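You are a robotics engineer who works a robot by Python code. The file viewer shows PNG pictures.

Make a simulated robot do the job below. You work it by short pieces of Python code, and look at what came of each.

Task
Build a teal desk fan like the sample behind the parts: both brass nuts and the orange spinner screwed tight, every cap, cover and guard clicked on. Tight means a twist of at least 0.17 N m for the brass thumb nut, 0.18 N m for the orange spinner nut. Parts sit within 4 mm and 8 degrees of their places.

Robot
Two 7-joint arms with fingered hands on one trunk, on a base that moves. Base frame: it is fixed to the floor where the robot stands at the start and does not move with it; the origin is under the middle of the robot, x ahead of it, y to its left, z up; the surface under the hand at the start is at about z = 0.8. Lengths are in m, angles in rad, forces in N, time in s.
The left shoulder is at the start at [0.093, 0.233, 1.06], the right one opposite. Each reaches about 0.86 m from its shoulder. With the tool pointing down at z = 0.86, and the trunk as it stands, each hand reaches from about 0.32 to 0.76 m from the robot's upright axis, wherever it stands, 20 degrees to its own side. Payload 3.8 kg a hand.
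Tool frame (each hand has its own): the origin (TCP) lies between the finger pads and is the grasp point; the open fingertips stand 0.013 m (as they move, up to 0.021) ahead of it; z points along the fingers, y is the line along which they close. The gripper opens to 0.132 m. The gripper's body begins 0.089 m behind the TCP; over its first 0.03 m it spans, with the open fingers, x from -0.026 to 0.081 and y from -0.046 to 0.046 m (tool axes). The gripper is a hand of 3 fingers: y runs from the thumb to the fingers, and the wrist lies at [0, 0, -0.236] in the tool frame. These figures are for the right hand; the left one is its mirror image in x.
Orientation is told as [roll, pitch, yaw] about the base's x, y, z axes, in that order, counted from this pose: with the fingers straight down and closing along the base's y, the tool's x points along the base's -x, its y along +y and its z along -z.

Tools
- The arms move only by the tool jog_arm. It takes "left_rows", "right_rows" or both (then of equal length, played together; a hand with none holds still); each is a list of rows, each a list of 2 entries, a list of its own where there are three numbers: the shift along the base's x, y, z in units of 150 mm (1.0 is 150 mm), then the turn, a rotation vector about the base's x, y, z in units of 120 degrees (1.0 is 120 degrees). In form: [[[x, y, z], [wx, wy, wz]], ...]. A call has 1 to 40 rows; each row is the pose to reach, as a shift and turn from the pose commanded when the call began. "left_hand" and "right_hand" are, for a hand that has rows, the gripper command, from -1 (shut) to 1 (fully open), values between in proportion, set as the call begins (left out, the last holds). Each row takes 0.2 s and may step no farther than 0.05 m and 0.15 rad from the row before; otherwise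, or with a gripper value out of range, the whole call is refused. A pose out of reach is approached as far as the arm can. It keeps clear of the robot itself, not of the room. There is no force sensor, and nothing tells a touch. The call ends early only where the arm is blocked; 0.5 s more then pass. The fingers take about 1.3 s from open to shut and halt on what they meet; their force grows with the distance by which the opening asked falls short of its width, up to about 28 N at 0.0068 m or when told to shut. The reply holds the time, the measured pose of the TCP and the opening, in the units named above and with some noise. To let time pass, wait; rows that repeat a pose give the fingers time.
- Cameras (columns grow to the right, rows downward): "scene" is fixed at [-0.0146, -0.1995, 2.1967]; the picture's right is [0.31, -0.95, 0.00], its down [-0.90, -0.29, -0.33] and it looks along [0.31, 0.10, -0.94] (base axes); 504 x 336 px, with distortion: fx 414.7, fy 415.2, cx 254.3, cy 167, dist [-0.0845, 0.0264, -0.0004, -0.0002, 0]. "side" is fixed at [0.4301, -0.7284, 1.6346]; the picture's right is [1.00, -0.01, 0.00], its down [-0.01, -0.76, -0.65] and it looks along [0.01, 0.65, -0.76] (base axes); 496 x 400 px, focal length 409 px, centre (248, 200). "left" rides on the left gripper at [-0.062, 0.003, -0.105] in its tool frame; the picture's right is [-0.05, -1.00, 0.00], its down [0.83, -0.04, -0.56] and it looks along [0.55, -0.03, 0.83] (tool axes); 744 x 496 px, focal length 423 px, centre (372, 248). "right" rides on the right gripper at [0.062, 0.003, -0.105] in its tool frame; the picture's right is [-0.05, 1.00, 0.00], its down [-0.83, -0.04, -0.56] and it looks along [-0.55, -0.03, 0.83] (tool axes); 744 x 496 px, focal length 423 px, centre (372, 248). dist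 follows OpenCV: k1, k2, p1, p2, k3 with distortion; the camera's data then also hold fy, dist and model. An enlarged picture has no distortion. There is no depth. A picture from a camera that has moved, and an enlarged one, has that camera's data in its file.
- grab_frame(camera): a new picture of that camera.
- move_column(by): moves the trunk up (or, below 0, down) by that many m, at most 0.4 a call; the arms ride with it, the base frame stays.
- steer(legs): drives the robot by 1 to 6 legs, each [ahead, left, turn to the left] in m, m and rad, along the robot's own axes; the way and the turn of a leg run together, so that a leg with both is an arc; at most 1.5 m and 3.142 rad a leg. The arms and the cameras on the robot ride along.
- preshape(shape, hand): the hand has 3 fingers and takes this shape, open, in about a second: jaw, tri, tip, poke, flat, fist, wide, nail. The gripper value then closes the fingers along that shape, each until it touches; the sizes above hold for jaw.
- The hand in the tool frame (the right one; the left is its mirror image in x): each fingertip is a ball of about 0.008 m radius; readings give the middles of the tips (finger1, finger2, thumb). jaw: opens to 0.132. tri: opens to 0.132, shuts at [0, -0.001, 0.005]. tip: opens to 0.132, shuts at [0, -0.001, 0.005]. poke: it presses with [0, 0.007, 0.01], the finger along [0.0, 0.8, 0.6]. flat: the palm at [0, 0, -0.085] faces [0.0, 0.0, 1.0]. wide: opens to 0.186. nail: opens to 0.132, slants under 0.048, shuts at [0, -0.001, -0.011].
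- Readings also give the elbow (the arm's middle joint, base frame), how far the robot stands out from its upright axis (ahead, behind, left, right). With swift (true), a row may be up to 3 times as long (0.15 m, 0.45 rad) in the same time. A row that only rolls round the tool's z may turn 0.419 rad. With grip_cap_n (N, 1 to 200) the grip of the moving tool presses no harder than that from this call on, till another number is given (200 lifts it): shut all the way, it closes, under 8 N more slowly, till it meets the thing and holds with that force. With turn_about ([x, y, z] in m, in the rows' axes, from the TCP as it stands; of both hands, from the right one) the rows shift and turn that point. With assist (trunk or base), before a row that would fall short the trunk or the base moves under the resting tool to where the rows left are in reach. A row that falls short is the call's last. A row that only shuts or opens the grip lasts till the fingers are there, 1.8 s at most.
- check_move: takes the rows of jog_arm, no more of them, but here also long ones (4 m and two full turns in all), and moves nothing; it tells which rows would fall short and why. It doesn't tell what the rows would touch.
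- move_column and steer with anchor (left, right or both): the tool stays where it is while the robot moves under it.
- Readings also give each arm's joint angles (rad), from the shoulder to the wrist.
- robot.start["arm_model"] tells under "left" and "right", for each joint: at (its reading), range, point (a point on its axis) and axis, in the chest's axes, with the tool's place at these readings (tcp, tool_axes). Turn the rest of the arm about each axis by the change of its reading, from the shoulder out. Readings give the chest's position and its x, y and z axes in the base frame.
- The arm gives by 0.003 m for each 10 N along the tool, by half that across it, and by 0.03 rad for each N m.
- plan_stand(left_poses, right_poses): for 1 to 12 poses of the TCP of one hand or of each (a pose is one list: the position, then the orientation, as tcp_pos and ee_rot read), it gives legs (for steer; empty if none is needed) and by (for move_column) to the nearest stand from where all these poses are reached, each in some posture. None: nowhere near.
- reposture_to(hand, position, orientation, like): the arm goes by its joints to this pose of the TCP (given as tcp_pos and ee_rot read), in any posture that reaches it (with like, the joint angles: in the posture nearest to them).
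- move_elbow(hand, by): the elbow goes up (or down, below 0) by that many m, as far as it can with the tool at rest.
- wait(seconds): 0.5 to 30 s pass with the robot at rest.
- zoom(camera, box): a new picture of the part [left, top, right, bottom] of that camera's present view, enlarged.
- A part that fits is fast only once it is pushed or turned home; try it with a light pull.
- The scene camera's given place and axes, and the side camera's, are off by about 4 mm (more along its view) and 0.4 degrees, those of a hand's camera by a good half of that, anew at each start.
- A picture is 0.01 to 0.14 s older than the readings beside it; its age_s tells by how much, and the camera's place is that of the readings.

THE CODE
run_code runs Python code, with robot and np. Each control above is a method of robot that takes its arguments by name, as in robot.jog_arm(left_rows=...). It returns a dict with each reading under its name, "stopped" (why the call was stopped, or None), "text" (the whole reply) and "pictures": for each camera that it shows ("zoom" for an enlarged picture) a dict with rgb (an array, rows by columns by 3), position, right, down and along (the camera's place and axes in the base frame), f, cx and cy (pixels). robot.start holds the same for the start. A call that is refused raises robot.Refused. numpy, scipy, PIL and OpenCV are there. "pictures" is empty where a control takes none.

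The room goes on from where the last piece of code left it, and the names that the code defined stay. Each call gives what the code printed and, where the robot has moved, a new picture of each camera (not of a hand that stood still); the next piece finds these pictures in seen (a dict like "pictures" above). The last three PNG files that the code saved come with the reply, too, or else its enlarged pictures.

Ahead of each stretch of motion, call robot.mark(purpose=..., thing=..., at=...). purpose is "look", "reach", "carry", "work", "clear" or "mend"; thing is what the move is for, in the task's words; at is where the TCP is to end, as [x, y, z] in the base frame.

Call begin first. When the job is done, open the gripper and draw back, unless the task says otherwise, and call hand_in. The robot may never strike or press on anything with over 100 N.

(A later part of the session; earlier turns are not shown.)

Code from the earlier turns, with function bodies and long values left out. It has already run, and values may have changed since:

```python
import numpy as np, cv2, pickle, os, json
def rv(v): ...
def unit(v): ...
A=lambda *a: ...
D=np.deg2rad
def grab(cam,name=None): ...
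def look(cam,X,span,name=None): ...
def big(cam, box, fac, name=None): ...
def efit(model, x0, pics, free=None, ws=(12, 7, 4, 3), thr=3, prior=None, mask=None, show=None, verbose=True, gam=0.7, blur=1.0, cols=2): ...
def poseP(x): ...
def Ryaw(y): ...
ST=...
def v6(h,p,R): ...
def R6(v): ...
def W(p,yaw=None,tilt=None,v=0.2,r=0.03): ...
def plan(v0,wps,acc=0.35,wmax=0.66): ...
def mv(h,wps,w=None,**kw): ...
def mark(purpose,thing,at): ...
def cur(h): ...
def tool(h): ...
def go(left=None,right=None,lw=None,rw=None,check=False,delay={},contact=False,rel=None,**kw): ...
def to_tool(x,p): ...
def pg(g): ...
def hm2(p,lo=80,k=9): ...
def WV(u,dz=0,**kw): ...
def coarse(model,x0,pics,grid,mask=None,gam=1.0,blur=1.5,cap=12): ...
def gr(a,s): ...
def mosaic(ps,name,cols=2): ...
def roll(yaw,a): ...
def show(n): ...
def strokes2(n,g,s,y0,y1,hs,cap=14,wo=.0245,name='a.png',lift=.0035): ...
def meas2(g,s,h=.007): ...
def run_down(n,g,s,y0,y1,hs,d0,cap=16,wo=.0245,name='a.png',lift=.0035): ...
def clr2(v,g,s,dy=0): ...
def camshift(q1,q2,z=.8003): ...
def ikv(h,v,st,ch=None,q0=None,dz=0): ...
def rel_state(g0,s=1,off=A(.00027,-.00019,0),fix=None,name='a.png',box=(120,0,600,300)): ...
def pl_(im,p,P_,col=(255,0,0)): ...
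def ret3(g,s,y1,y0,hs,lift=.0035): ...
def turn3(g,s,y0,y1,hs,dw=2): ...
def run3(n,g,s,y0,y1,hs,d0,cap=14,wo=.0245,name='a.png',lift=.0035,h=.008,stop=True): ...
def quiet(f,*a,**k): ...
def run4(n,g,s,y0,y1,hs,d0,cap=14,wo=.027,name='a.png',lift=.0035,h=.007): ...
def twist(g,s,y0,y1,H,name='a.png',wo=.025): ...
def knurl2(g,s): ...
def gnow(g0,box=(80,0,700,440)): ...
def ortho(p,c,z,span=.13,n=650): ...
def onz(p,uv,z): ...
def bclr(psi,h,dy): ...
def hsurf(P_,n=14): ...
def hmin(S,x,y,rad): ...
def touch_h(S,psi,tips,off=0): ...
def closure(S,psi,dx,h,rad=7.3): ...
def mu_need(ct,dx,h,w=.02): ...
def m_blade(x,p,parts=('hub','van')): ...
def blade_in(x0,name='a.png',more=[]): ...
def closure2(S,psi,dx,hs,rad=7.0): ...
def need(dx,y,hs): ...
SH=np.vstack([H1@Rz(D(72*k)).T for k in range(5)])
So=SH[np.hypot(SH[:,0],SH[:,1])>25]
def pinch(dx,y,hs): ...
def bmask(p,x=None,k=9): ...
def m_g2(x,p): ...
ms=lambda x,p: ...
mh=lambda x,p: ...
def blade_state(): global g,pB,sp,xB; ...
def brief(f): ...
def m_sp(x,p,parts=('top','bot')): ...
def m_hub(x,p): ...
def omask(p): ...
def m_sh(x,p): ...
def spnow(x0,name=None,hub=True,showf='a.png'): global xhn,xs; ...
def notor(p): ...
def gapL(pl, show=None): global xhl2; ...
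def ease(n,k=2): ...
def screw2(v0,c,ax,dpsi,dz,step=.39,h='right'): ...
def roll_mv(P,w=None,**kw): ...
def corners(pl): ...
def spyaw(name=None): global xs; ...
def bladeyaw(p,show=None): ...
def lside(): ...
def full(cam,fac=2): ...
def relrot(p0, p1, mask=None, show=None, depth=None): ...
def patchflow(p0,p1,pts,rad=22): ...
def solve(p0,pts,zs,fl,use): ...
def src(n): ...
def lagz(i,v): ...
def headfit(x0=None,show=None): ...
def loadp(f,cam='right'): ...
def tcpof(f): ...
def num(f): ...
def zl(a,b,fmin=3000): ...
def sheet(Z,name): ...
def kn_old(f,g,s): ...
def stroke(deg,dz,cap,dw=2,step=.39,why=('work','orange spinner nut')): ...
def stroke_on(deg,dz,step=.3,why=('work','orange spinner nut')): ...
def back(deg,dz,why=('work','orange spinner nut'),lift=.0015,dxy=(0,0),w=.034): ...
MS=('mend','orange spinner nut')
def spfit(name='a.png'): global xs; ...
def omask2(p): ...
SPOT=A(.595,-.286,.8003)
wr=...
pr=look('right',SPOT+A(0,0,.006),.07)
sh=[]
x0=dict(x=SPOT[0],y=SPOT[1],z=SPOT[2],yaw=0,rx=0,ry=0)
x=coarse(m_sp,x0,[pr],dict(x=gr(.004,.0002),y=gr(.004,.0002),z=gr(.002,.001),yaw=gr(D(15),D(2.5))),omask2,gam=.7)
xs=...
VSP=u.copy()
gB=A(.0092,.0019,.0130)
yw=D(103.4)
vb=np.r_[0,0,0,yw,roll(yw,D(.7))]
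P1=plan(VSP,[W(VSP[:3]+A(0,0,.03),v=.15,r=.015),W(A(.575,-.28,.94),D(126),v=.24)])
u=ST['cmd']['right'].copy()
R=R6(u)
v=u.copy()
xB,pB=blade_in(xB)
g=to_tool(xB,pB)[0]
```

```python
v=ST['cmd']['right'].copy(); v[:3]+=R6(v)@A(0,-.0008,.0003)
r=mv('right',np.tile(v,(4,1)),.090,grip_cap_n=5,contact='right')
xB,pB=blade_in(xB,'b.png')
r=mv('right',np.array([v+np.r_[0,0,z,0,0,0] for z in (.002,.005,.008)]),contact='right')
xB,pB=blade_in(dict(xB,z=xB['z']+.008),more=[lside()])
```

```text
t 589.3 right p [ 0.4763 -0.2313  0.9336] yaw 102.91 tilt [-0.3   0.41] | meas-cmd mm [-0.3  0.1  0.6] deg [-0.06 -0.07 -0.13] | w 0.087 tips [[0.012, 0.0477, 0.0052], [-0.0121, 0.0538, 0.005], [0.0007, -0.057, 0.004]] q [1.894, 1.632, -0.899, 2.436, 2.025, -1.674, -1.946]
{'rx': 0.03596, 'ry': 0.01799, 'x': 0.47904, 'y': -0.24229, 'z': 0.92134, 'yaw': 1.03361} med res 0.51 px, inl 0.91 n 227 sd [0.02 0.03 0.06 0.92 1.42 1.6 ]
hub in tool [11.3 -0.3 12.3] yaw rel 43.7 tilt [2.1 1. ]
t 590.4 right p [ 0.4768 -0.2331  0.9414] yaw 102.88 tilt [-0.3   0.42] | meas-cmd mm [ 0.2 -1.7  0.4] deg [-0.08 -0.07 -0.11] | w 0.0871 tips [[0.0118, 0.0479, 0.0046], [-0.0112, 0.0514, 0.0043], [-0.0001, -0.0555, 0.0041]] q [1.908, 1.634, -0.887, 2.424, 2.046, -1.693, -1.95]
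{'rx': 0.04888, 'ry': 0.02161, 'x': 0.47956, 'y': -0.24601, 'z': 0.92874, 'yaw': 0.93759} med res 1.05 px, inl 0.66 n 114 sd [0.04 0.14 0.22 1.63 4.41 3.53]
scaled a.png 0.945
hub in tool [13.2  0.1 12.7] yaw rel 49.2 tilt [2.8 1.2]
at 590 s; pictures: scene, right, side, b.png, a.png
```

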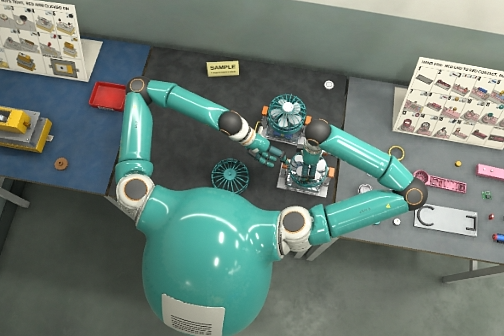

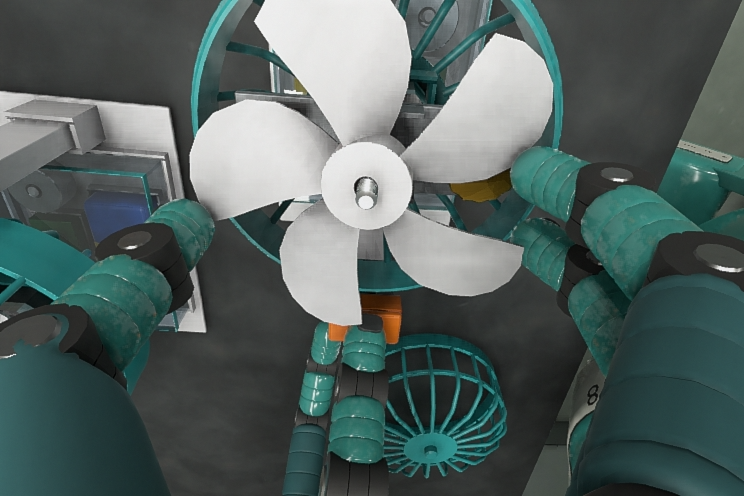

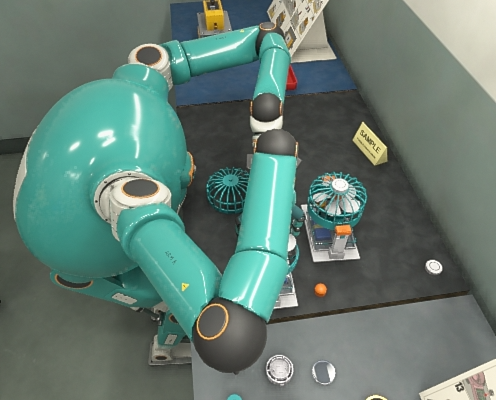

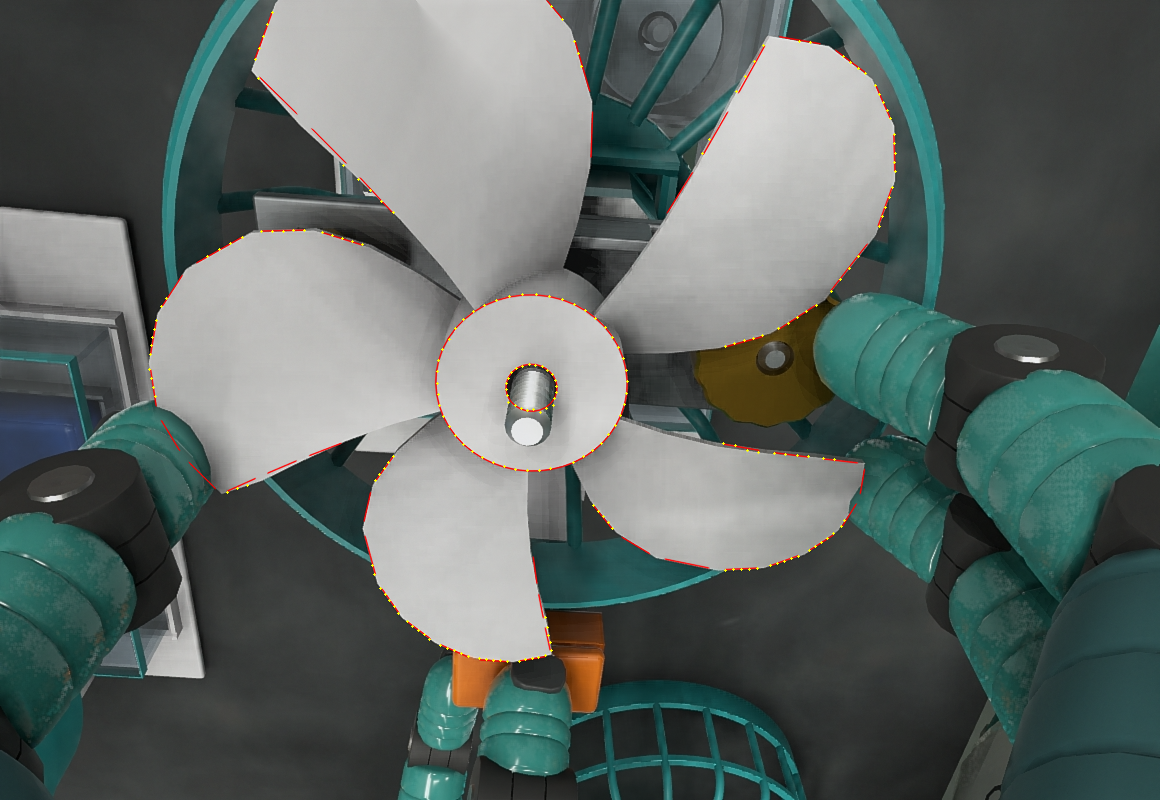

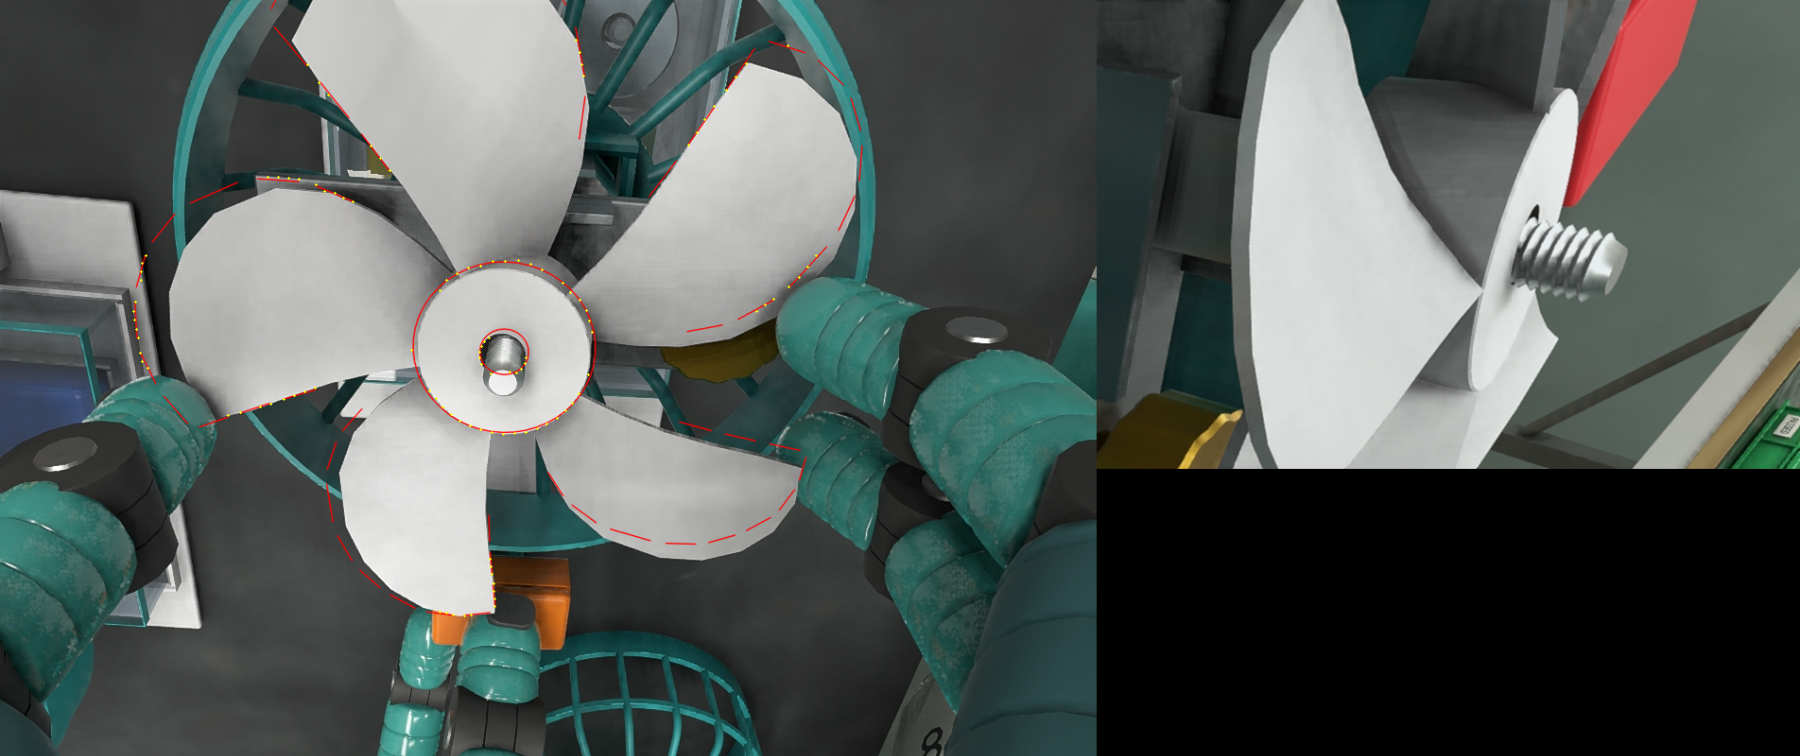

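```python
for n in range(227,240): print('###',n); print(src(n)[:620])
sh=[]; p=big('right',[100,0,680,400],2,'r_bl_slip'); x0=dict(xB,z=.925,x=.4795,y=-.2435)
x=coarse(m_blade,x0,[p],dict(x=gr(.003,.0005),y=gr(.003,.0005),z=gr(.003,.001),yaw=gr(.08,.02),ry=gr(.08,.02),rx=gr(.04,.02)),hm2)
xB=efit(m_blade,x,[p],free=['x','y','z','yaw','rx','ry'],ws=(8,5,3),mask=hm2,show=sh,gam=1); pg(to_tool(xB,p)); mosaic(sh+[grab('left')],'a.png')
```

```text
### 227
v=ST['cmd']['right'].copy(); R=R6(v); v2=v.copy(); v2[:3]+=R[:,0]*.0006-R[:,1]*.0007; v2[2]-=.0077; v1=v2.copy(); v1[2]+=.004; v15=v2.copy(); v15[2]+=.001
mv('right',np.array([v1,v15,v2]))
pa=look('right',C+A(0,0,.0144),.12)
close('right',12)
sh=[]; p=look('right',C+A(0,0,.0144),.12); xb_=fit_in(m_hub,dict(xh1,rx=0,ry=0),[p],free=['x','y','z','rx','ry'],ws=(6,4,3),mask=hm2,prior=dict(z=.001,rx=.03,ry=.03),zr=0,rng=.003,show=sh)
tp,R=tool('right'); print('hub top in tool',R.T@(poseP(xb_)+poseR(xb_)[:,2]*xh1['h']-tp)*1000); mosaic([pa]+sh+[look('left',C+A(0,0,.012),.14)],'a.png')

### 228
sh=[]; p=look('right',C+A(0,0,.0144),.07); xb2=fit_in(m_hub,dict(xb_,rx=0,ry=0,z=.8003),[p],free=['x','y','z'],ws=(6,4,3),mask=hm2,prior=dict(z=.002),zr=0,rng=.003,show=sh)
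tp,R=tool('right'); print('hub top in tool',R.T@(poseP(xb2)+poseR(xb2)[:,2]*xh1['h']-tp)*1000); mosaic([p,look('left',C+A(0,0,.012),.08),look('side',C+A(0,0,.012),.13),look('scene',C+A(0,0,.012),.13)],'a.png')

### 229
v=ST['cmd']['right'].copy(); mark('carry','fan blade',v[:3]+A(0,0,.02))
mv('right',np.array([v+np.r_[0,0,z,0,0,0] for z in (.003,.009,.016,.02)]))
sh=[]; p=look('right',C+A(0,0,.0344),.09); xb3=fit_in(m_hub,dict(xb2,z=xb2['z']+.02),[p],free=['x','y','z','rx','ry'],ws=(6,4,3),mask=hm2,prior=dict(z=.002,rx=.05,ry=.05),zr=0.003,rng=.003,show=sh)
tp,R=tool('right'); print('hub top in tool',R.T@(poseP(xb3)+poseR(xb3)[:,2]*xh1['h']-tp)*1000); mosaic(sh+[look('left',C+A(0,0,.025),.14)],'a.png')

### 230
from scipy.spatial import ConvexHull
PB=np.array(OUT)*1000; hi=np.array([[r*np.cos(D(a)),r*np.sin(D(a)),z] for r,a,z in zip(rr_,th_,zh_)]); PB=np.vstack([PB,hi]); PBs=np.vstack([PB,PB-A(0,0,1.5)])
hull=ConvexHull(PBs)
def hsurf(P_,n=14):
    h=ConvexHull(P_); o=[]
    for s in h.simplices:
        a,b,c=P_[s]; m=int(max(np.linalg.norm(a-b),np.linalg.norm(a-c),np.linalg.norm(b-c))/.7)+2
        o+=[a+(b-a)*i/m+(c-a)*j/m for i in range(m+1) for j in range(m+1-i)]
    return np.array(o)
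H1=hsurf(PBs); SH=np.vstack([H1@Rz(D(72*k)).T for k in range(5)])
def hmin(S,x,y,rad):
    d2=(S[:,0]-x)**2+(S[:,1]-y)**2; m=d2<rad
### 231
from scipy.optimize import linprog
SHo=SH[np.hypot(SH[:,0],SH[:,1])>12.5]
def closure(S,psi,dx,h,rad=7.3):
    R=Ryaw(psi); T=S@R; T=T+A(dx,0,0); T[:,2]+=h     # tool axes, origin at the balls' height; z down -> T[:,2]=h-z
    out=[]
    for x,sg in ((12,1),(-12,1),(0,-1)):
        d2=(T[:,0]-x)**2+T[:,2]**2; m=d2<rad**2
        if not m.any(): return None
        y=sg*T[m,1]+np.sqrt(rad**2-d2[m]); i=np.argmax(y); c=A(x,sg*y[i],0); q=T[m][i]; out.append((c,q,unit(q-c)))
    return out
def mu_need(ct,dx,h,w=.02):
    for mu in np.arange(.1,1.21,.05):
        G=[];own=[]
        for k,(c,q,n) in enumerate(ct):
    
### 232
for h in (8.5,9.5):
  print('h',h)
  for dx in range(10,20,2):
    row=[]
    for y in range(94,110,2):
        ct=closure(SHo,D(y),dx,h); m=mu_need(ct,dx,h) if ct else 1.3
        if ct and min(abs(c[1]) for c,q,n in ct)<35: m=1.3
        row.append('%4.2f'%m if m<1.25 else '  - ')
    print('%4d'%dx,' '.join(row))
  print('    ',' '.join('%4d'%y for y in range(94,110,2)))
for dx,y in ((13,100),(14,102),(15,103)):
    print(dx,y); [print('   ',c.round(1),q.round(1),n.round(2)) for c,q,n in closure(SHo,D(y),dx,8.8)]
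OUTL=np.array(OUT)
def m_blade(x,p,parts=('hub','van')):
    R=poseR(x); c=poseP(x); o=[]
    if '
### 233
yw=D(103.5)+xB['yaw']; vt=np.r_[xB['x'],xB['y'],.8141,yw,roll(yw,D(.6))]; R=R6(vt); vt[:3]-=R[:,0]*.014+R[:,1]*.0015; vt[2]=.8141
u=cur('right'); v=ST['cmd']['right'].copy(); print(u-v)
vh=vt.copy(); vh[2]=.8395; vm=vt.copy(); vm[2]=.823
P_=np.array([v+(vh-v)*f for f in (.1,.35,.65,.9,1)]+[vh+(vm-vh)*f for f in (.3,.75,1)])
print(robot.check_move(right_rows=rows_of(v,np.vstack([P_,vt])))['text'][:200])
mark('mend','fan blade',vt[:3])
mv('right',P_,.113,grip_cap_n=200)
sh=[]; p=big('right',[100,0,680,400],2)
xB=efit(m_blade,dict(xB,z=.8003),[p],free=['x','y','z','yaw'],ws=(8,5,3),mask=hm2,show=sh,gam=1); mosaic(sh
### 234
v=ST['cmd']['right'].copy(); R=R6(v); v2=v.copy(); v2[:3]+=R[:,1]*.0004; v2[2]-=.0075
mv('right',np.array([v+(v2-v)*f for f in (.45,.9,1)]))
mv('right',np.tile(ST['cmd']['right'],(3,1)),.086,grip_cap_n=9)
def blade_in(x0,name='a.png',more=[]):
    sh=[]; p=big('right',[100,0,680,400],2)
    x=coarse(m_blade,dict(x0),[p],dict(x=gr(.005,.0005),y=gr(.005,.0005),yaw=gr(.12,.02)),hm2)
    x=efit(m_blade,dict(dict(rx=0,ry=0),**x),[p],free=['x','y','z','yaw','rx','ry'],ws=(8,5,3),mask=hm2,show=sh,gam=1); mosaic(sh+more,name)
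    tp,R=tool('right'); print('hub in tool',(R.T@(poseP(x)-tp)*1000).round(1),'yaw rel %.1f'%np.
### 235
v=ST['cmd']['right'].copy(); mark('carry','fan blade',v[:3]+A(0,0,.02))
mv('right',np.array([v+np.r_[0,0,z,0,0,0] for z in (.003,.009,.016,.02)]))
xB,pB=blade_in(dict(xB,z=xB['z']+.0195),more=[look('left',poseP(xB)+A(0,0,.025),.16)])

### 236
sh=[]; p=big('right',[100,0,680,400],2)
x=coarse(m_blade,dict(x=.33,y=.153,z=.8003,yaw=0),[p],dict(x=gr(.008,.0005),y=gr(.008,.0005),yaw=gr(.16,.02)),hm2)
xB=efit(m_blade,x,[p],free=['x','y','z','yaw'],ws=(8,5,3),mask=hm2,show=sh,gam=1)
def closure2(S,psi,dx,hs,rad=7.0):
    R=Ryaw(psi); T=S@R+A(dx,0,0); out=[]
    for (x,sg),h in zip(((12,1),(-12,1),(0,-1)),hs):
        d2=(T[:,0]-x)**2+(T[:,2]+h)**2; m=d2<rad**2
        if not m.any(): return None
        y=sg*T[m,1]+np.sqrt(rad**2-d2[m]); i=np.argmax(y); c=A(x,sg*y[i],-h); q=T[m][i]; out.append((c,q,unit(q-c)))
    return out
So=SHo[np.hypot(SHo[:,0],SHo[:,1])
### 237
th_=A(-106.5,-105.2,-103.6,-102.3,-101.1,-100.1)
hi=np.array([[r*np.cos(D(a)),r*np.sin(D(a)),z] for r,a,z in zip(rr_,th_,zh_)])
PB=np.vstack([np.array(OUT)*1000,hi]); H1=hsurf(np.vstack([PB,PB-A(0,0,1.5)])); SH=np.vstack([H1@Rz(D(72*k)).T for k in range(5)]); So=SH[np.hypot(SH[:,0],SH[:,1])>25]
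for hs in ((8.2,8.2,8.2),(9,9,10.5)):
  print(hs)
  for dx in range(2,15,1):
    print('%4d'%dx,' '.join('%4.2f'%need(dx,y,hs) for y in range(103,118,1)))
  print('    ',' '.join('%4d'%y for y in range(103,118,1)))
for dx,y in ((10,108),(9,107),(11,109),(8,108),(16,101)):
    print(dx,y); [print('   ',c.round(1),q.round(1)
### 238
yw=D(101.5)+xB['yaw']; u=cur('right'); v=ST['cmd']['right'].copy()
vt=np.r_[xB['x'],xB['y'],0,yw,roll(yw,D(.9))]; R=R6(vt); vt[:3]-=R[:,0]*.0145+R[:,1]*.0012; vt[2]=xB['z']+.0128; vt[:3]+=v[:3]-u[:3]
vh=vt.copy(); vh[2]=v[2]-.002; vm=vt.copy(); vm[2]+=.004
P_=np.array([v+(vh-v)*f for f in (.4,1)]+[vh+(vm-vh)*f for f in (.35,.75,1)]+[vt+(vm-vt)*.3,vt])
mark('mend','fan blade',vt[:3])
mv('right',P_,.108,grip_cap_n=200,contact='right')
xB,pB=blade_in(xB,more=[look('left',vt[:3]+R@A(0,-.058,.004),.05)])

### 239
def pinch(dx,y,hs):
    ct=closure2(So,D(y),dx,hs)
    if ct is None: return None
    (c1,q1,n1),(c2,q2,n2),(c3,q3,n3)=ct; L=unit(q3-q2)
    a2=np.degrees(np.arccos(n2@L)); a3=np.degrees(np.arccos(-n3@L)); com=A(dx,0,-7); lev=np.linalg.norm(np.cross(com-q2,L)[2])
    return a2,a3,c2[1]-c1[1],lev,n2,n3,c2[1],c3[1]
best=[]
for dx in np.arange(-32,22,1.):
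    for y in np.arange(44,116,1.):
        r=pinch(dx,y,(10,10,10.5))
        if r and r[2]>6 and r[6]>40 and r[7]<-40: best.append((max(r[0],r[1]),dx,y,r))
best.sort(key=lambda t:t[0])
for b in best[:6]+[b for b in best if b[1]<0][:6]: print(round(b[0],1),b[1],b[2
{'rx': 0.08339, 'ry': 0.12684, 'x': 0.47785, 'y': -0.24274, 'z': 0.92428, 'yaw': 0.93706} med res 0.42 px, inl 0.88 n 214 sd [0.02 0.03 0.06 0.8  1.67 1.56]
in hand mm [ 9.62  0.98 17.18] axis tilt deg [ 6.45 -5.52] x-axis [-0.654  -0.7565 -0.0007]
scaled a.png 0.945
at 590 s; pictures: a.png
```

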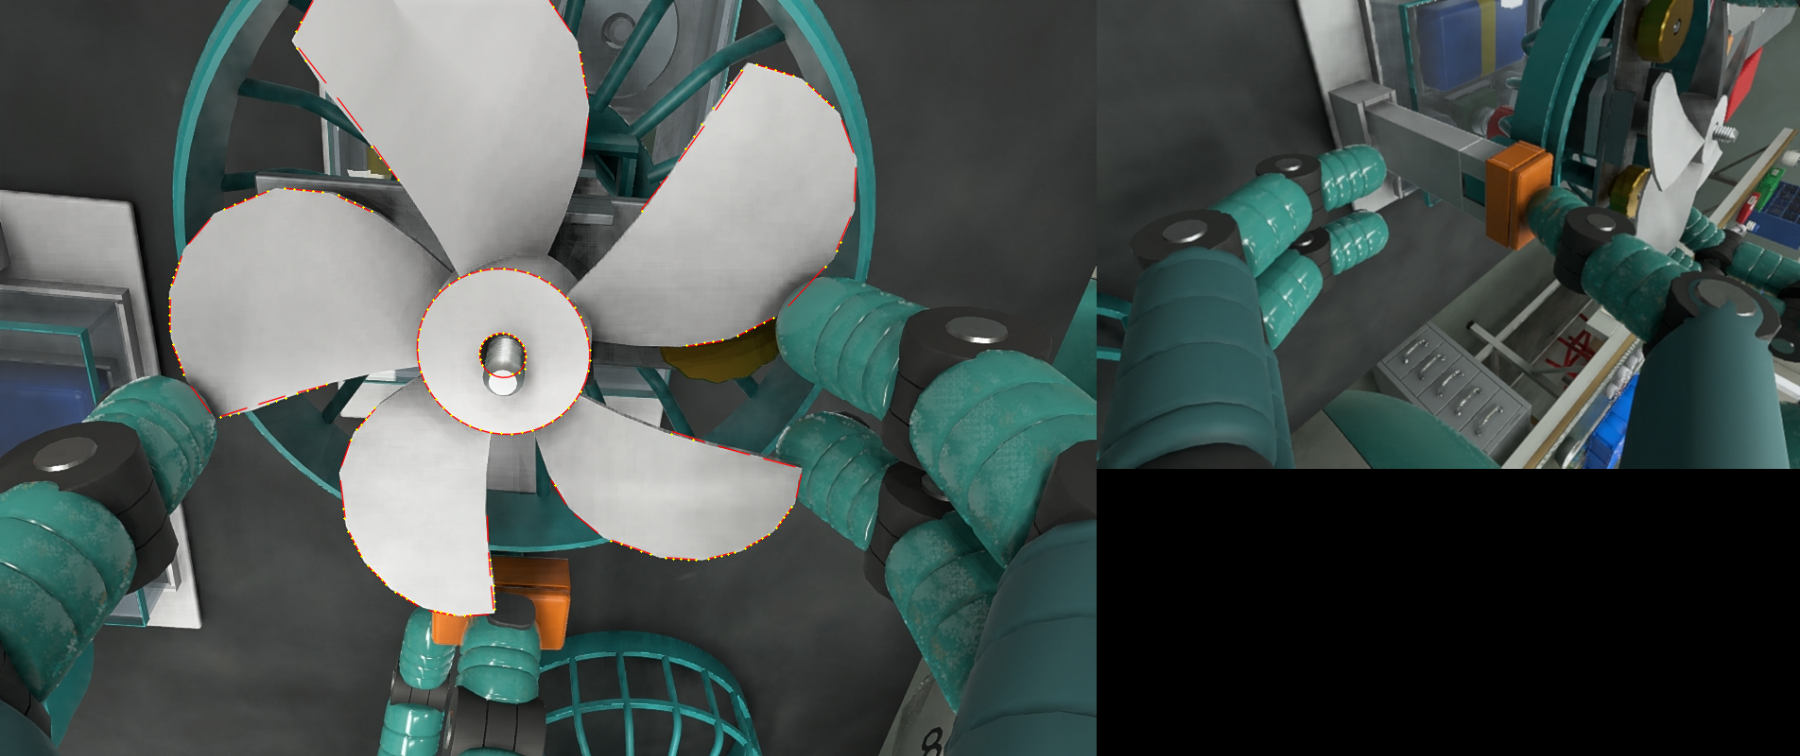

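```python
print(So.shape)
def contacts3(psi,dx,h,beta,rho=0.,rad=7.6,S=None):
    # blade at the origin (mm). tool: yaw psi, pitch beta (finger 1 lower), roll rho; TCP placed so that the balls' plane passes h above the hub's bottom, hub at tool x=dx
    S=So if S is None else S
    R=Ryaw(D(psi))@rv([0,-D(beta),0])@rv([D(rho),0,0])
    T=(S-A(0,0,h))@R+A(dx,0,0); out=[]
    for x,sg in ((12,1),(-12,1),(0,-1)):
        d2=(T[:,0]-x)**2+T[:,2]**2; m=d2<rad**2
        if not m.any(): return None,R
        y=sg*T[m,1]+np.sqrt(rad**2-d2[m]); i=np.argmax(y); c=A(x,sg*y[i],0); q=T[m][i]; out.append((c,q,unit(q-c)))
    return out,R
ct,R=contacts3(108,0,8,17); print((R@A(12,0,0)).round(1))
def mu3(ct,com,gdir,w=.03):
    # least friction for equal finger forces, with weight w (share of the squeeze)
    from scipy.optimize import minimize
    M=np.zeros((9,9)); b=np.zeros(9)
    for k,(c,q,n) in enumerate(ct):
        M[:3,3*k:3*k+3]=np.eye(3); r=q-com; M[3:6,3*k:3*k+3]=np.array([[0,-r[2],r[1]],[r[2],0,-r[0]],[-r[1],r[0],0]])/50
    b[:3]=-w*gdir; M[6,1]=1; b[6]=-.5; M[7,4]=1; b[7]=-.5
    f0=np.linalg.lstsq(M[:8],b[:8],rcond=None)[0]; z=np.linalg.svd(M[:8])[2][-1]
    F=(f0[None]+np.linspace(-1.2,1.2,241)[:,None]*z).reshape(-1,3,3); N=np.array([n for c,q,n in ct])
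    cs=(F*N).sum(2)/np.linalg.norm(F,axis=2); return np.degrees(np.arccos(cs.clip(-1,1))).max(1).min()
def score(psi,dx,h,beta,rho=0):
    ct,R=contacts3(psi,dx,h,beta,rho)
    if ct is None or min(abs(c[1]) for c,q,n in ct)<38: return 90
    return mu3(ct,R.T@A(0,0,7-h)+A(dx,0,0),R.T@A(0,0,-1))
So=SH[np.hypot(SH[:,0],SH[:,1])>33]; So=So[np.random.default_rng(0).permutation(len(So))[:25000]]; print(So.shape)
import time; t0=time.time(); print(score(111.4,9.2,8,0),time.time()-t0)
```

```text
(132595, 3)
[  3.5 -10.9  -3.5]
(25000, 3)
43.98682195066808 0.006462574005126953
at 590 s; pictures: none, as the robot has not moved
```

```python
from scipy.optimize import differential_evolution
res=[]
for lo,hi_ in ((80,104),(104,128),(128,152)):
  for br in ((0,25),(-25,0)):
    s=differential_evolution(lambda v:score(*v),[(lo,hi_),(-16,16),(2,13),br,(-5,5)],popsize=10,maxiter=22,seed=1,tol=.02,polish=False)
    ct,R=contacts3(*s.x); print(s.x.round(1),round(s.fun,1)); 
    if ct: [print('     ',c.round(1),(R@(q-A(s.x[1],0,0))+A(0,0,s.x[2])).round(1),n.round(2)) for c,q,n in ct]
```

```text
[103.8  -0.1   4.2  18.1  -1. ] 6.8
      [12.  46.2  0. ] [-34.5 -23.1   1. ] [ 0.31 -0.94 -0.09]
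      [-12.   58.4   0. ] [-52.3  -0.6   9.4] [-0.13 -0.99 -0.04]
      [  0.  -59.8   0. ] [50.5 13.4  3.8] [-0.11  0.99 -0.03]
[ 98.9  11.8  10.4 -18.6  -2.2] 2.3
      [12. 57.  0.] [-49.7  -4.7  11.7] [-0.35 -0.93 -0.04]
      [-12.   56.9   0. ] [-52.3  13.    5.4] [ 0.3  -0.95 -0.01]
      [  0. -60.   0.] [50.1 18.7  5. ] [-0.01  1.   -0.04]
[110.5   4.6   4.6  14.6   0.3] 5.4
      [12.  47.6  0. ] [-34.6 -23.7   2. ] [ 0.4  -0.92 -0.03]
      [-12.   56.6   0. ] [-52.3  -0.6   9.4] [-0.23 -0.97 -0.05]
      [  0.  -61.3   0. ] [49.  22.3  6.2] [ 0.07  1.   -0.05]
[127.7  -9.4   2.5 -14.3   2.4] 10.3
      [12.  57.7  0. ] [-28.6 -45.7   5.4] [-0.34 -0.94 -0.04]
      [-12.   52.3   0. ] [-35.2 -30.4   1.5] [ 0.64 -0.77 -0.05]
      [  0. -61.   0.] [46.9 26.5  7.8] [-0.08  0.99 -0.12]
[138.6 -10.    7.1   0.    0.5] 19.1
      [12.  56.3  0. ] [-19.9 -49.4   8.3] [-0.56 -0.8  -0.22]
      [-12.   58.5   0. ] [-33.1 -40.3   5.3] [ 0.52 -0.84  0.17]
      [  0.  -58.6   0. ] [41.9 31.2  9.1] [ 0.11  0.97 -0.21]
[134.7  -8.6   4.2 -17.7   2.7] 2.1
      [12. 58.  0.] [-23.4 -48.5   7.5] [-0.31 -0.95 -0.01]
      [-12.   56.4   0. ] [-35.1 -34.6   2.1] [ 0.37 -0.93 -0.06]
      [  0.  -59.4   0. ] [41.9 31.2  9.4] [-0.01  1.   -0.03]
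at 590 s; pictures: none, as the robot has not moved
```

```python
def ballz(psi,dx,h,beta,rho,ct):
    R=Ryaw(D(psi))@rv([0,-D(beta),0])@rv([D(rho),0,0]); return np.array([(R@(c-A(dx,0,0)))[2]+h for c,q,n in ct])
def tscore(v,zmin=8.2):
    ct,R=contacts3(*v)
    if ct is None or min(abs(c[1]) for c,q,n in ct)<38: return 120
    return mu3(ct,R.T@A(0,0,7-v[2])+A(v[1],0,0),R.T@A(0,0,-1))+15*max(0,zmin-ballz(*v,ct).min())
for lo,hi_ in ((80,104),(104,128),(128,140),(140,152)):
  for dr in ((-24,0),(0,24)):
    s=differential_evolution(tscore,[(lo,hi_),dr,(7,14),(-15,10),(-3,3)],popsize=10,maxiter=25,seed=2,tol=.02,polish=False)
    ct,R=contacts3(*s.x); print(s.x.round(1),round(s.fun,1),ballz(*s.x,ct).round(1) if ct else '')
    if ct and s.fun<28: [print('     ',c.round(1),(R@(q-A(s.x[1],0,0))+A(0,0,s.x[2])).round(1),n.round(2)) for c,q,n in ct]
```

```text
[ 89.6 -21.3  13.6  10.   -0.6] 34.9 [ 8.2 12.5  9.4]
[102.3  12.6  12.7 -13.4  -1.5] 8.6 [13.9  8.4  8.2]
      [12.  55.8  0. ] [-48.5  -6.8  12.6] [-0.39 -0.92  0.06]
      [-12.   56.4   0. ] [-52.8  10.2   7.9] [ 0.38 -0.92  0.14]
      [  0.  -60.2   0. ] [49.  22.2  7.7] [0.07 0.99 0.12]
[123.7  -1.   10.5   4.6   1.3] 24.0 [ 8.2 10.5 11.8]
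      [12.  56.5  0. ] [-33.  -40.6   5.3] [ 0.37 -0.85  0.38]
      [-12.   39.3   0. ] [-39.8  -5.2  11.6] [-0.9  -0.44 -0.06]
      [  0.  -60.6   0. ] [45.6 27.8  9.6] [0.15 0.96 0.25]
[126.6   2.2   9.8   6.2   0.4] 23.0 [ 8.3 11.  10.4]
      [12.  56.9  0. ] [-33.1 -40.3   5.3] [ 0.43 -0.83  0.36]
      [-12.   41.2   0. ] [-42.4  -5.7  11.5] [-0.87 -0.49  0.04]
      [  0.  -59.6   0. ] [41.9 31.2 10.4] [ 0.28  0.96 -0.03]
[139.5 -18.4   7.3 -14.    0.4] 23.3 [14.4  8.5 12.2]
      [12. 48.  0.] [ -9.1 -48.3  12.4] [-0.72 -0.69  0.09]
      [-12.   60.6   0. ] [-28.6 -45.7   6.9] [ 0.16 -0.95  0.26]
      [  0.  -57.8   0. ] [45.6 27.8  9.6] [-0.22  0.93  0.28]
[130.2   5.9  11.4   8.3   2.2] 22.5 [ 8.3 12.3 14.4]
      [12.  57.2  0. ] [-33.2 -40.    5.2] [ 0.5  -0.78  0.38]
      [-12.   42.4   0. ] [-45.1  -6.2  12.4] [-0.84 -0.52  0.14]
      [  0.  -55.9   0. ] [35.2 34.  12.6] [0.34 0.93 0.15]
[147.5  -9.9   8.5  -4.9   0.1] 20.7 [10.3  8.2  9.5]
      [12.  52.9  0. ] [-11.8 -49.   10.2] [-0.72 -0.69 -0.04]
      [-12.  61.   0.] [-28.6 -45.7   6.9] [ 0.31 -0.93  0.2 ]
      [  0.  -54.8   0. ] [35.3 33.9 11.1] [ 0.24  0.95 -0.2 ]
[148.3  23.9   7.6   1.6  -0.2] 29.2 [8.1 8.7 8.1]
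at 590 s; pictures: none, as the robot has not moved
```

```python
def radial(v):
    ct,R=contacts3(*v); out=[]
    for c,q,n in ct:
        Q=R@(q-A(v[1],0,0)); N=R@n; out.append(np.degrees(np.arcsin(np.cross(unit(Q[:2]),unit(N[:2])))))
    return np.array(out)
PERT=[np.zeros(5)]+[s*np.eye(5)[i]*a for i,a in enumerate((3,1.5,.8,2,1)) for s in (-1,1)]
def rob(v):
    ct,R=contacts3(*v)
    if ct is None: return 200
    s=[score(*(v+p)) for p in PERT]; return .5*max(s)+.5*np.mean(s)+15*max(0,8.4-ballz(*v,ct).min())+.4*max(0,np.abs(radial(v)).max()-16)
import warnings; warnings.simplefilter('ignore')
s=differential_evolution(rob,[(96,110),(7,17),(10,15),(-20,-7),(-3,1)],popsize=6,maxiter=14,seed=3,tol=.01,polish=False)
VB=s.x; ct,R=contacts3(*VB); print(VB.round(2),round(s.fun,1),ballz(*VB,ct).round(1),'radial',radial(VB).round(1),[round(score(*(VB+p))) for p in PERT])
[print('     ',c.round(1),(R@(q-A(VB[1],0,0))+A(0,0,VB[2])).round(1),n.round(2)) for c,q,n in ct]
for dy in range(-8,9,2): print(dy,[round(score(*(VB+A(dy,ddx,0,0,0)))) for ddx in range(-5,6)])
```

```text
[103.27  14.77  13.29 -12.3   -0.86] 19.1 [13.5  8.4  9.3] radial [-20.8   0.1   0.6] [16, 17, 16, 17, 13, 14, 17, 13, 18, 18, 15]
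      [12.  56.1  0. ] [-48.6  -6.5  12.5] [-0.28 -0.96  0.06]
      [-12.   55.4   0. ] [-52.6  11.3   7.5] [ 0.39 -0.9   0.19]
      [  0.  -59.7   0. ] [48.  24.2  8.4] [0.19 0.97 0.17]
-8 [42, 38, 33, 30, 27, 28, 29, 33, 33, 36, 38]
-6 [38, 36, 30, 26, 23, 23, 24, 25, 27, 30, 33]
-4 [34, 30, 27, 25, 26, 25, 20, 21, 21, 25, 27]
-2 [31, 29, 26, 18, 18, 16, 17, 17, 18, 19, 19]
0 [30, 22, 21, 19, 18, 16, 12, 14, 17, 25, 34]
2 [37, 31, 17, 13, 12, 11, 16, 24, 33, 33, 33]
4 [90, 90, 35, 26, 17, 24, 33, 32, 32, 32, 31]
6 [90, 90, 90, 38, 34, 32, 31, 31, 30, 31, 32]
8 [90, 90, 90, 90, 36, 36, 34, 30, 28, 37, 47]
at 590 s; pictures: none, as the robot has not moved
```

```python
u=ST['cmd']['right'].copy(); mark('mend','fan blade',u)
P=np.array([u-A(0,0,z,0,0,0) for z in (.002,.005,.007)])
r=mv('right',P,contact='right')
r=mv('right',P[-1:],.118,grip_cap_n=200); ST['con']['right']=False
def blade_in2(x0,name='a.png',more=[],wide=True):
    sh=[]; p=big('right',[100,0,680,400],2); x0=dict(dict(rx=0,ry=0),**x0)
    x=coarse(m_blade,x0,[p],dict(x=gr(.004,.0005),y=gr(.004,.0005),z=gr(.002,.002),yaw=gr(.16,.02),ry=gr(.06,.03)),hm2)
    x=efit(m_blade,x,[p],free=['x','y','z','yaw','rx','ry'],ws=(8,5,3),mask=hm2,show=sh,gam=1); mosaic(sh+more,name)
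    tp,R=tool('right'); print('hub in tool',(R.T@(poseP(x)-tp)*1000).round(1),'yaw rel %.1f'%(np.degrees(cur('right')[3]-x['yaw'])%72+72),'tilt',np.degrees([x['rx'],x['ry']]).round(1)); return x,p
xB,pB=blade_in2(dict(x=.4765,y=-.2405,z=.9205,yaw=xB['yaw']),more=[lside()])
```

```text
t 591.6 right p [ 0.4764 -0.2314  0.9339] yaw 102.94 tilt [-0.28  0.44] | meas-cmd mm [-0.2  0.  -0.1] deg [-0.02 -0.05 -0.1 ] | w 0.0857 tips [[0.0118, 0.0479, 0.0046], [-0.0124, 0.0506, 0.0049], [-0.0001, -0.0555, 0.0041]] q [1.89, 1.635, -0.894, 2.436, 2.026, -1.677, -1.948]
t 593.0 right p [ 0.4766 -0.2314  0.934 ] yaw 102.97 tilt [-0.23  0.54] | meas-cmd mm [-0.  -0.3 -0.3] deg [-0.04 -0.04 -0.08] | w 0.1181 tips [[0.0127, 0.0671, 0.0053], [-0.0122, 0.0676, 0.0061], [0.0009, -0.0691, 0.0039]] q [1.89, 1.635, -0.894, 2.436, 2.026, -1.676, -1.948]
{'rx': 0.00459, 'ry': 0.00125, 'x': 0.47552, 'y': -0.24212, 'z': 0.92059, 'yaw': 0.9335} med res 0.43 px, inl 0.87 n 229 sd [0.02 0.04 0.06 0.78 1.55 1.25]
scaled a.png 0.945
hub in tool [10.2  3.3 13.4] yaw rel 121.5 tilt [0.3 0.1]
at 593 s; pictures: scene, right, side, a.png
```

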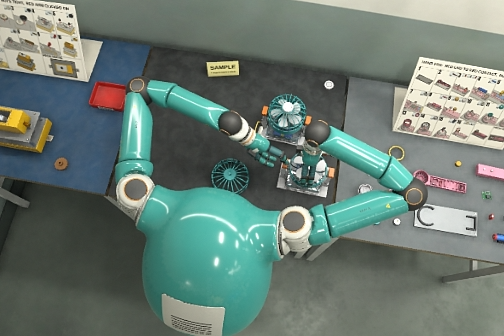

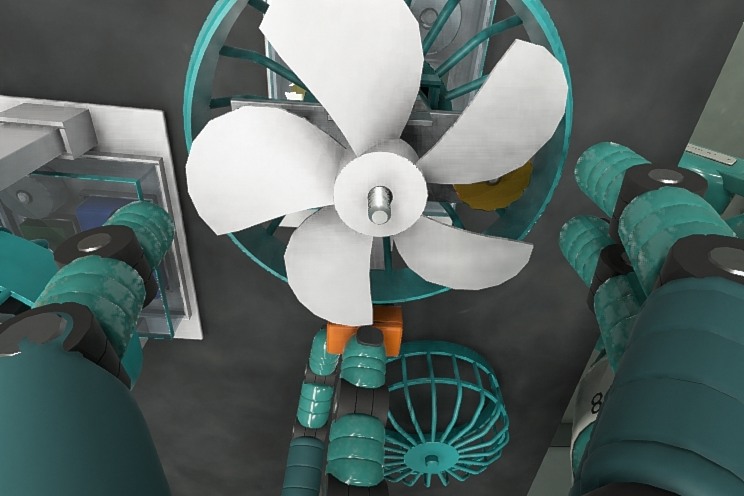

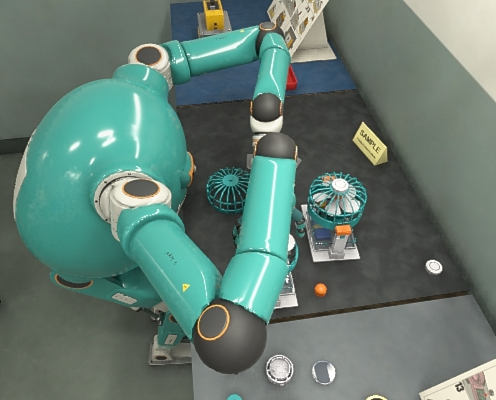

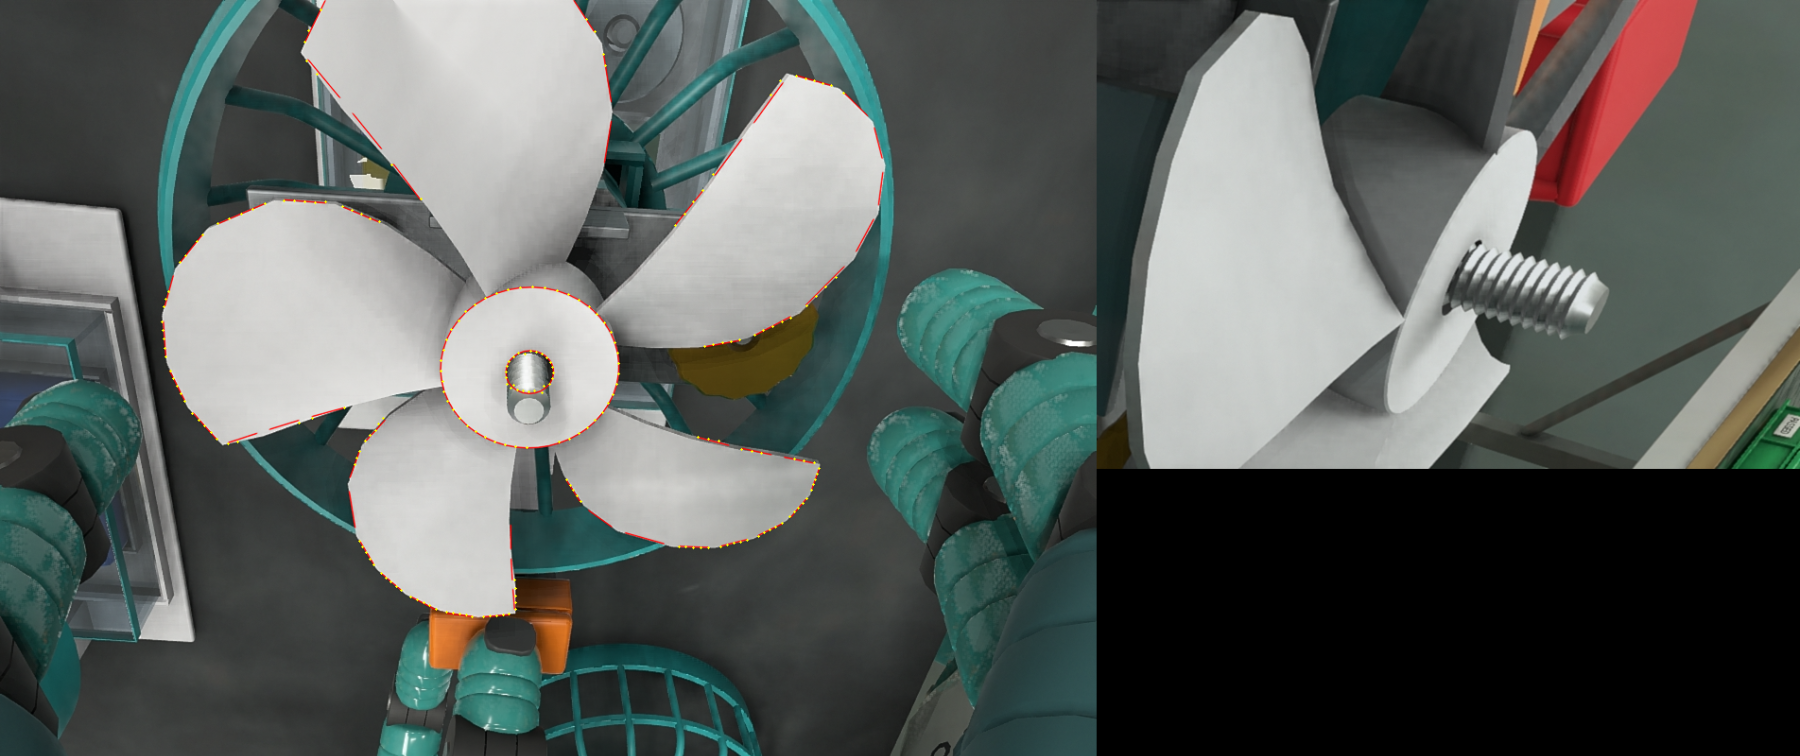

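```python
def bladepose(x,near,rel=102.8,dx=14.5,h=13.3,beta=-12.3,rho=-1.4,y0=.6):
    ps=x['yaw']+D(rel); ps+=D(72)*np.round((near-ps)/D(72)); Q=rv([x.get('rx',0),x.get('ry',0),0])*1 if x.get('use_tilt') else np.eye(3)
    R=Q@Ryaw(ps)@rv([0,-D(beta),0])@rv([D(rho),0,0]); v=v6('right',poseP(x)+Q@A(0,0,h/1000)-R@A(dx/1000,y0/1000,.005),R); v[3]+=2*np.pi*np.round((ps-v[3])/(2*np.pi)); return v
v=bladepose(xB,D(84)); print(v,np.degrees(v[3:]))
for t in ((.012,.056,.005),(-.012,.056,.005),(0,-.058,.0038)): print((v[:3]+R6(v)@A(*t)-poseP(xB)).round(4))
u=ST['cmd']['right'].copy(); P=plan(u,[WV(v,v=.1)]); go(right=P,check=True); print(len(P))
```

```text
[ 0.4778 -0.227   0.9357  1.4684 -0.2111  0.0459] [ 84.1346 -12.0959   2.6283]
[-0.0548  0.0082  0.0141]
[-0.0525  0.0316  0.009 ]
[0.0597 0.0082 0.01  ]
6 rows: every row is in reach
right fingertips at the last pose, as now bent (base frame): [[0.41, -0.233, 0.935], [0.412, -0.21, 0.929], [0.547, -0.235, 0.93]]
6
at 593 s; pictures: scene, side
```

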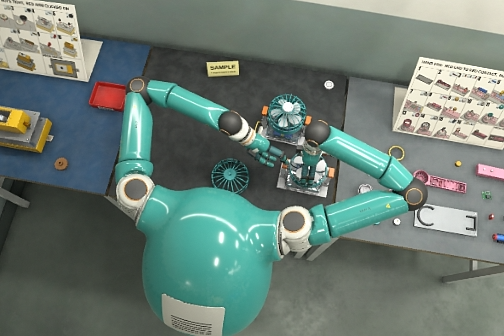

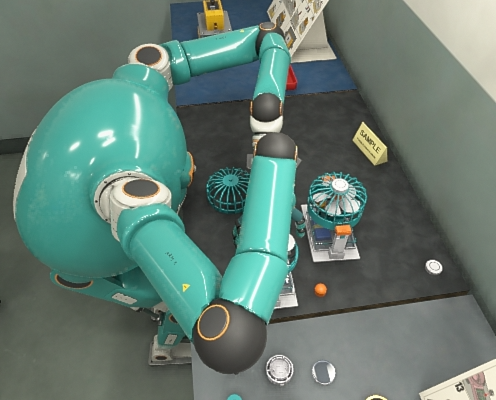

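```python
bladepose.__defaults__=(102.8,14.5,12.6,-12.3,-1.4,.6)
v=bladepose(xB,D(84)); mark('mend','fan blade',v)
r=mv('right',[WV(v,v=.1)],.110)
def bladeerr(x):
    u=cur('right'); vv=bladepose(x,u[3]); print('hand off by mm',((u-vv)[:3]*1000).round(1),'deg',np.degrees((u-vv)[3:]).round(1),'ball heights',[(round(float((u[:3]+R6(u)@np.array(t)-poseP(x))[2]*1000),1)) for t in ST['r']['right_fingertips']]); return vv-u
xB,pB=blade_in2(xB,more=[grab('left')]); e=bladeerr(xB)
```

```text
t 594.7 right p [ 0.4773 -0.2271  0.9348] yaw 84.26 tilt [-12.07   2.64] | meas-cmd mm [-1.4 -0.2 -0.5] deg [0.39 0.09 0.05] | w 0.1084 tips [[0.0127, 0.0635, 0.0052], [-0.0116, 0.0635, 0.0052], [0.0003, -0.0635, 0.0041]] q [1.998, 1.415, -0.998, 2.382, 2.019, -1.883, -1.454]
{'rx': 0.00662, 'ry': -0.00766, 'x': 0.47569, 'y': -0.24233, 'z': 0.91985, 'yaw': 0.79135} med res 0.40 px, inl 0.86 n 101 sd [0.07 0.1  0.25 1.79 4.9  4.58]
scaled a.png 0.945
hub in tool [11.8 -0.3 17.9] yaw rel 110.9 tilt [ 0.4 -0.4]
hand off by mm [-2.7  0.6  0.6] deg [ 8.3 -0.5 -1.7] ball heights [14.1, 9.0, 9.5]
at 595 s; pictures: scene, right, side, a.png
```

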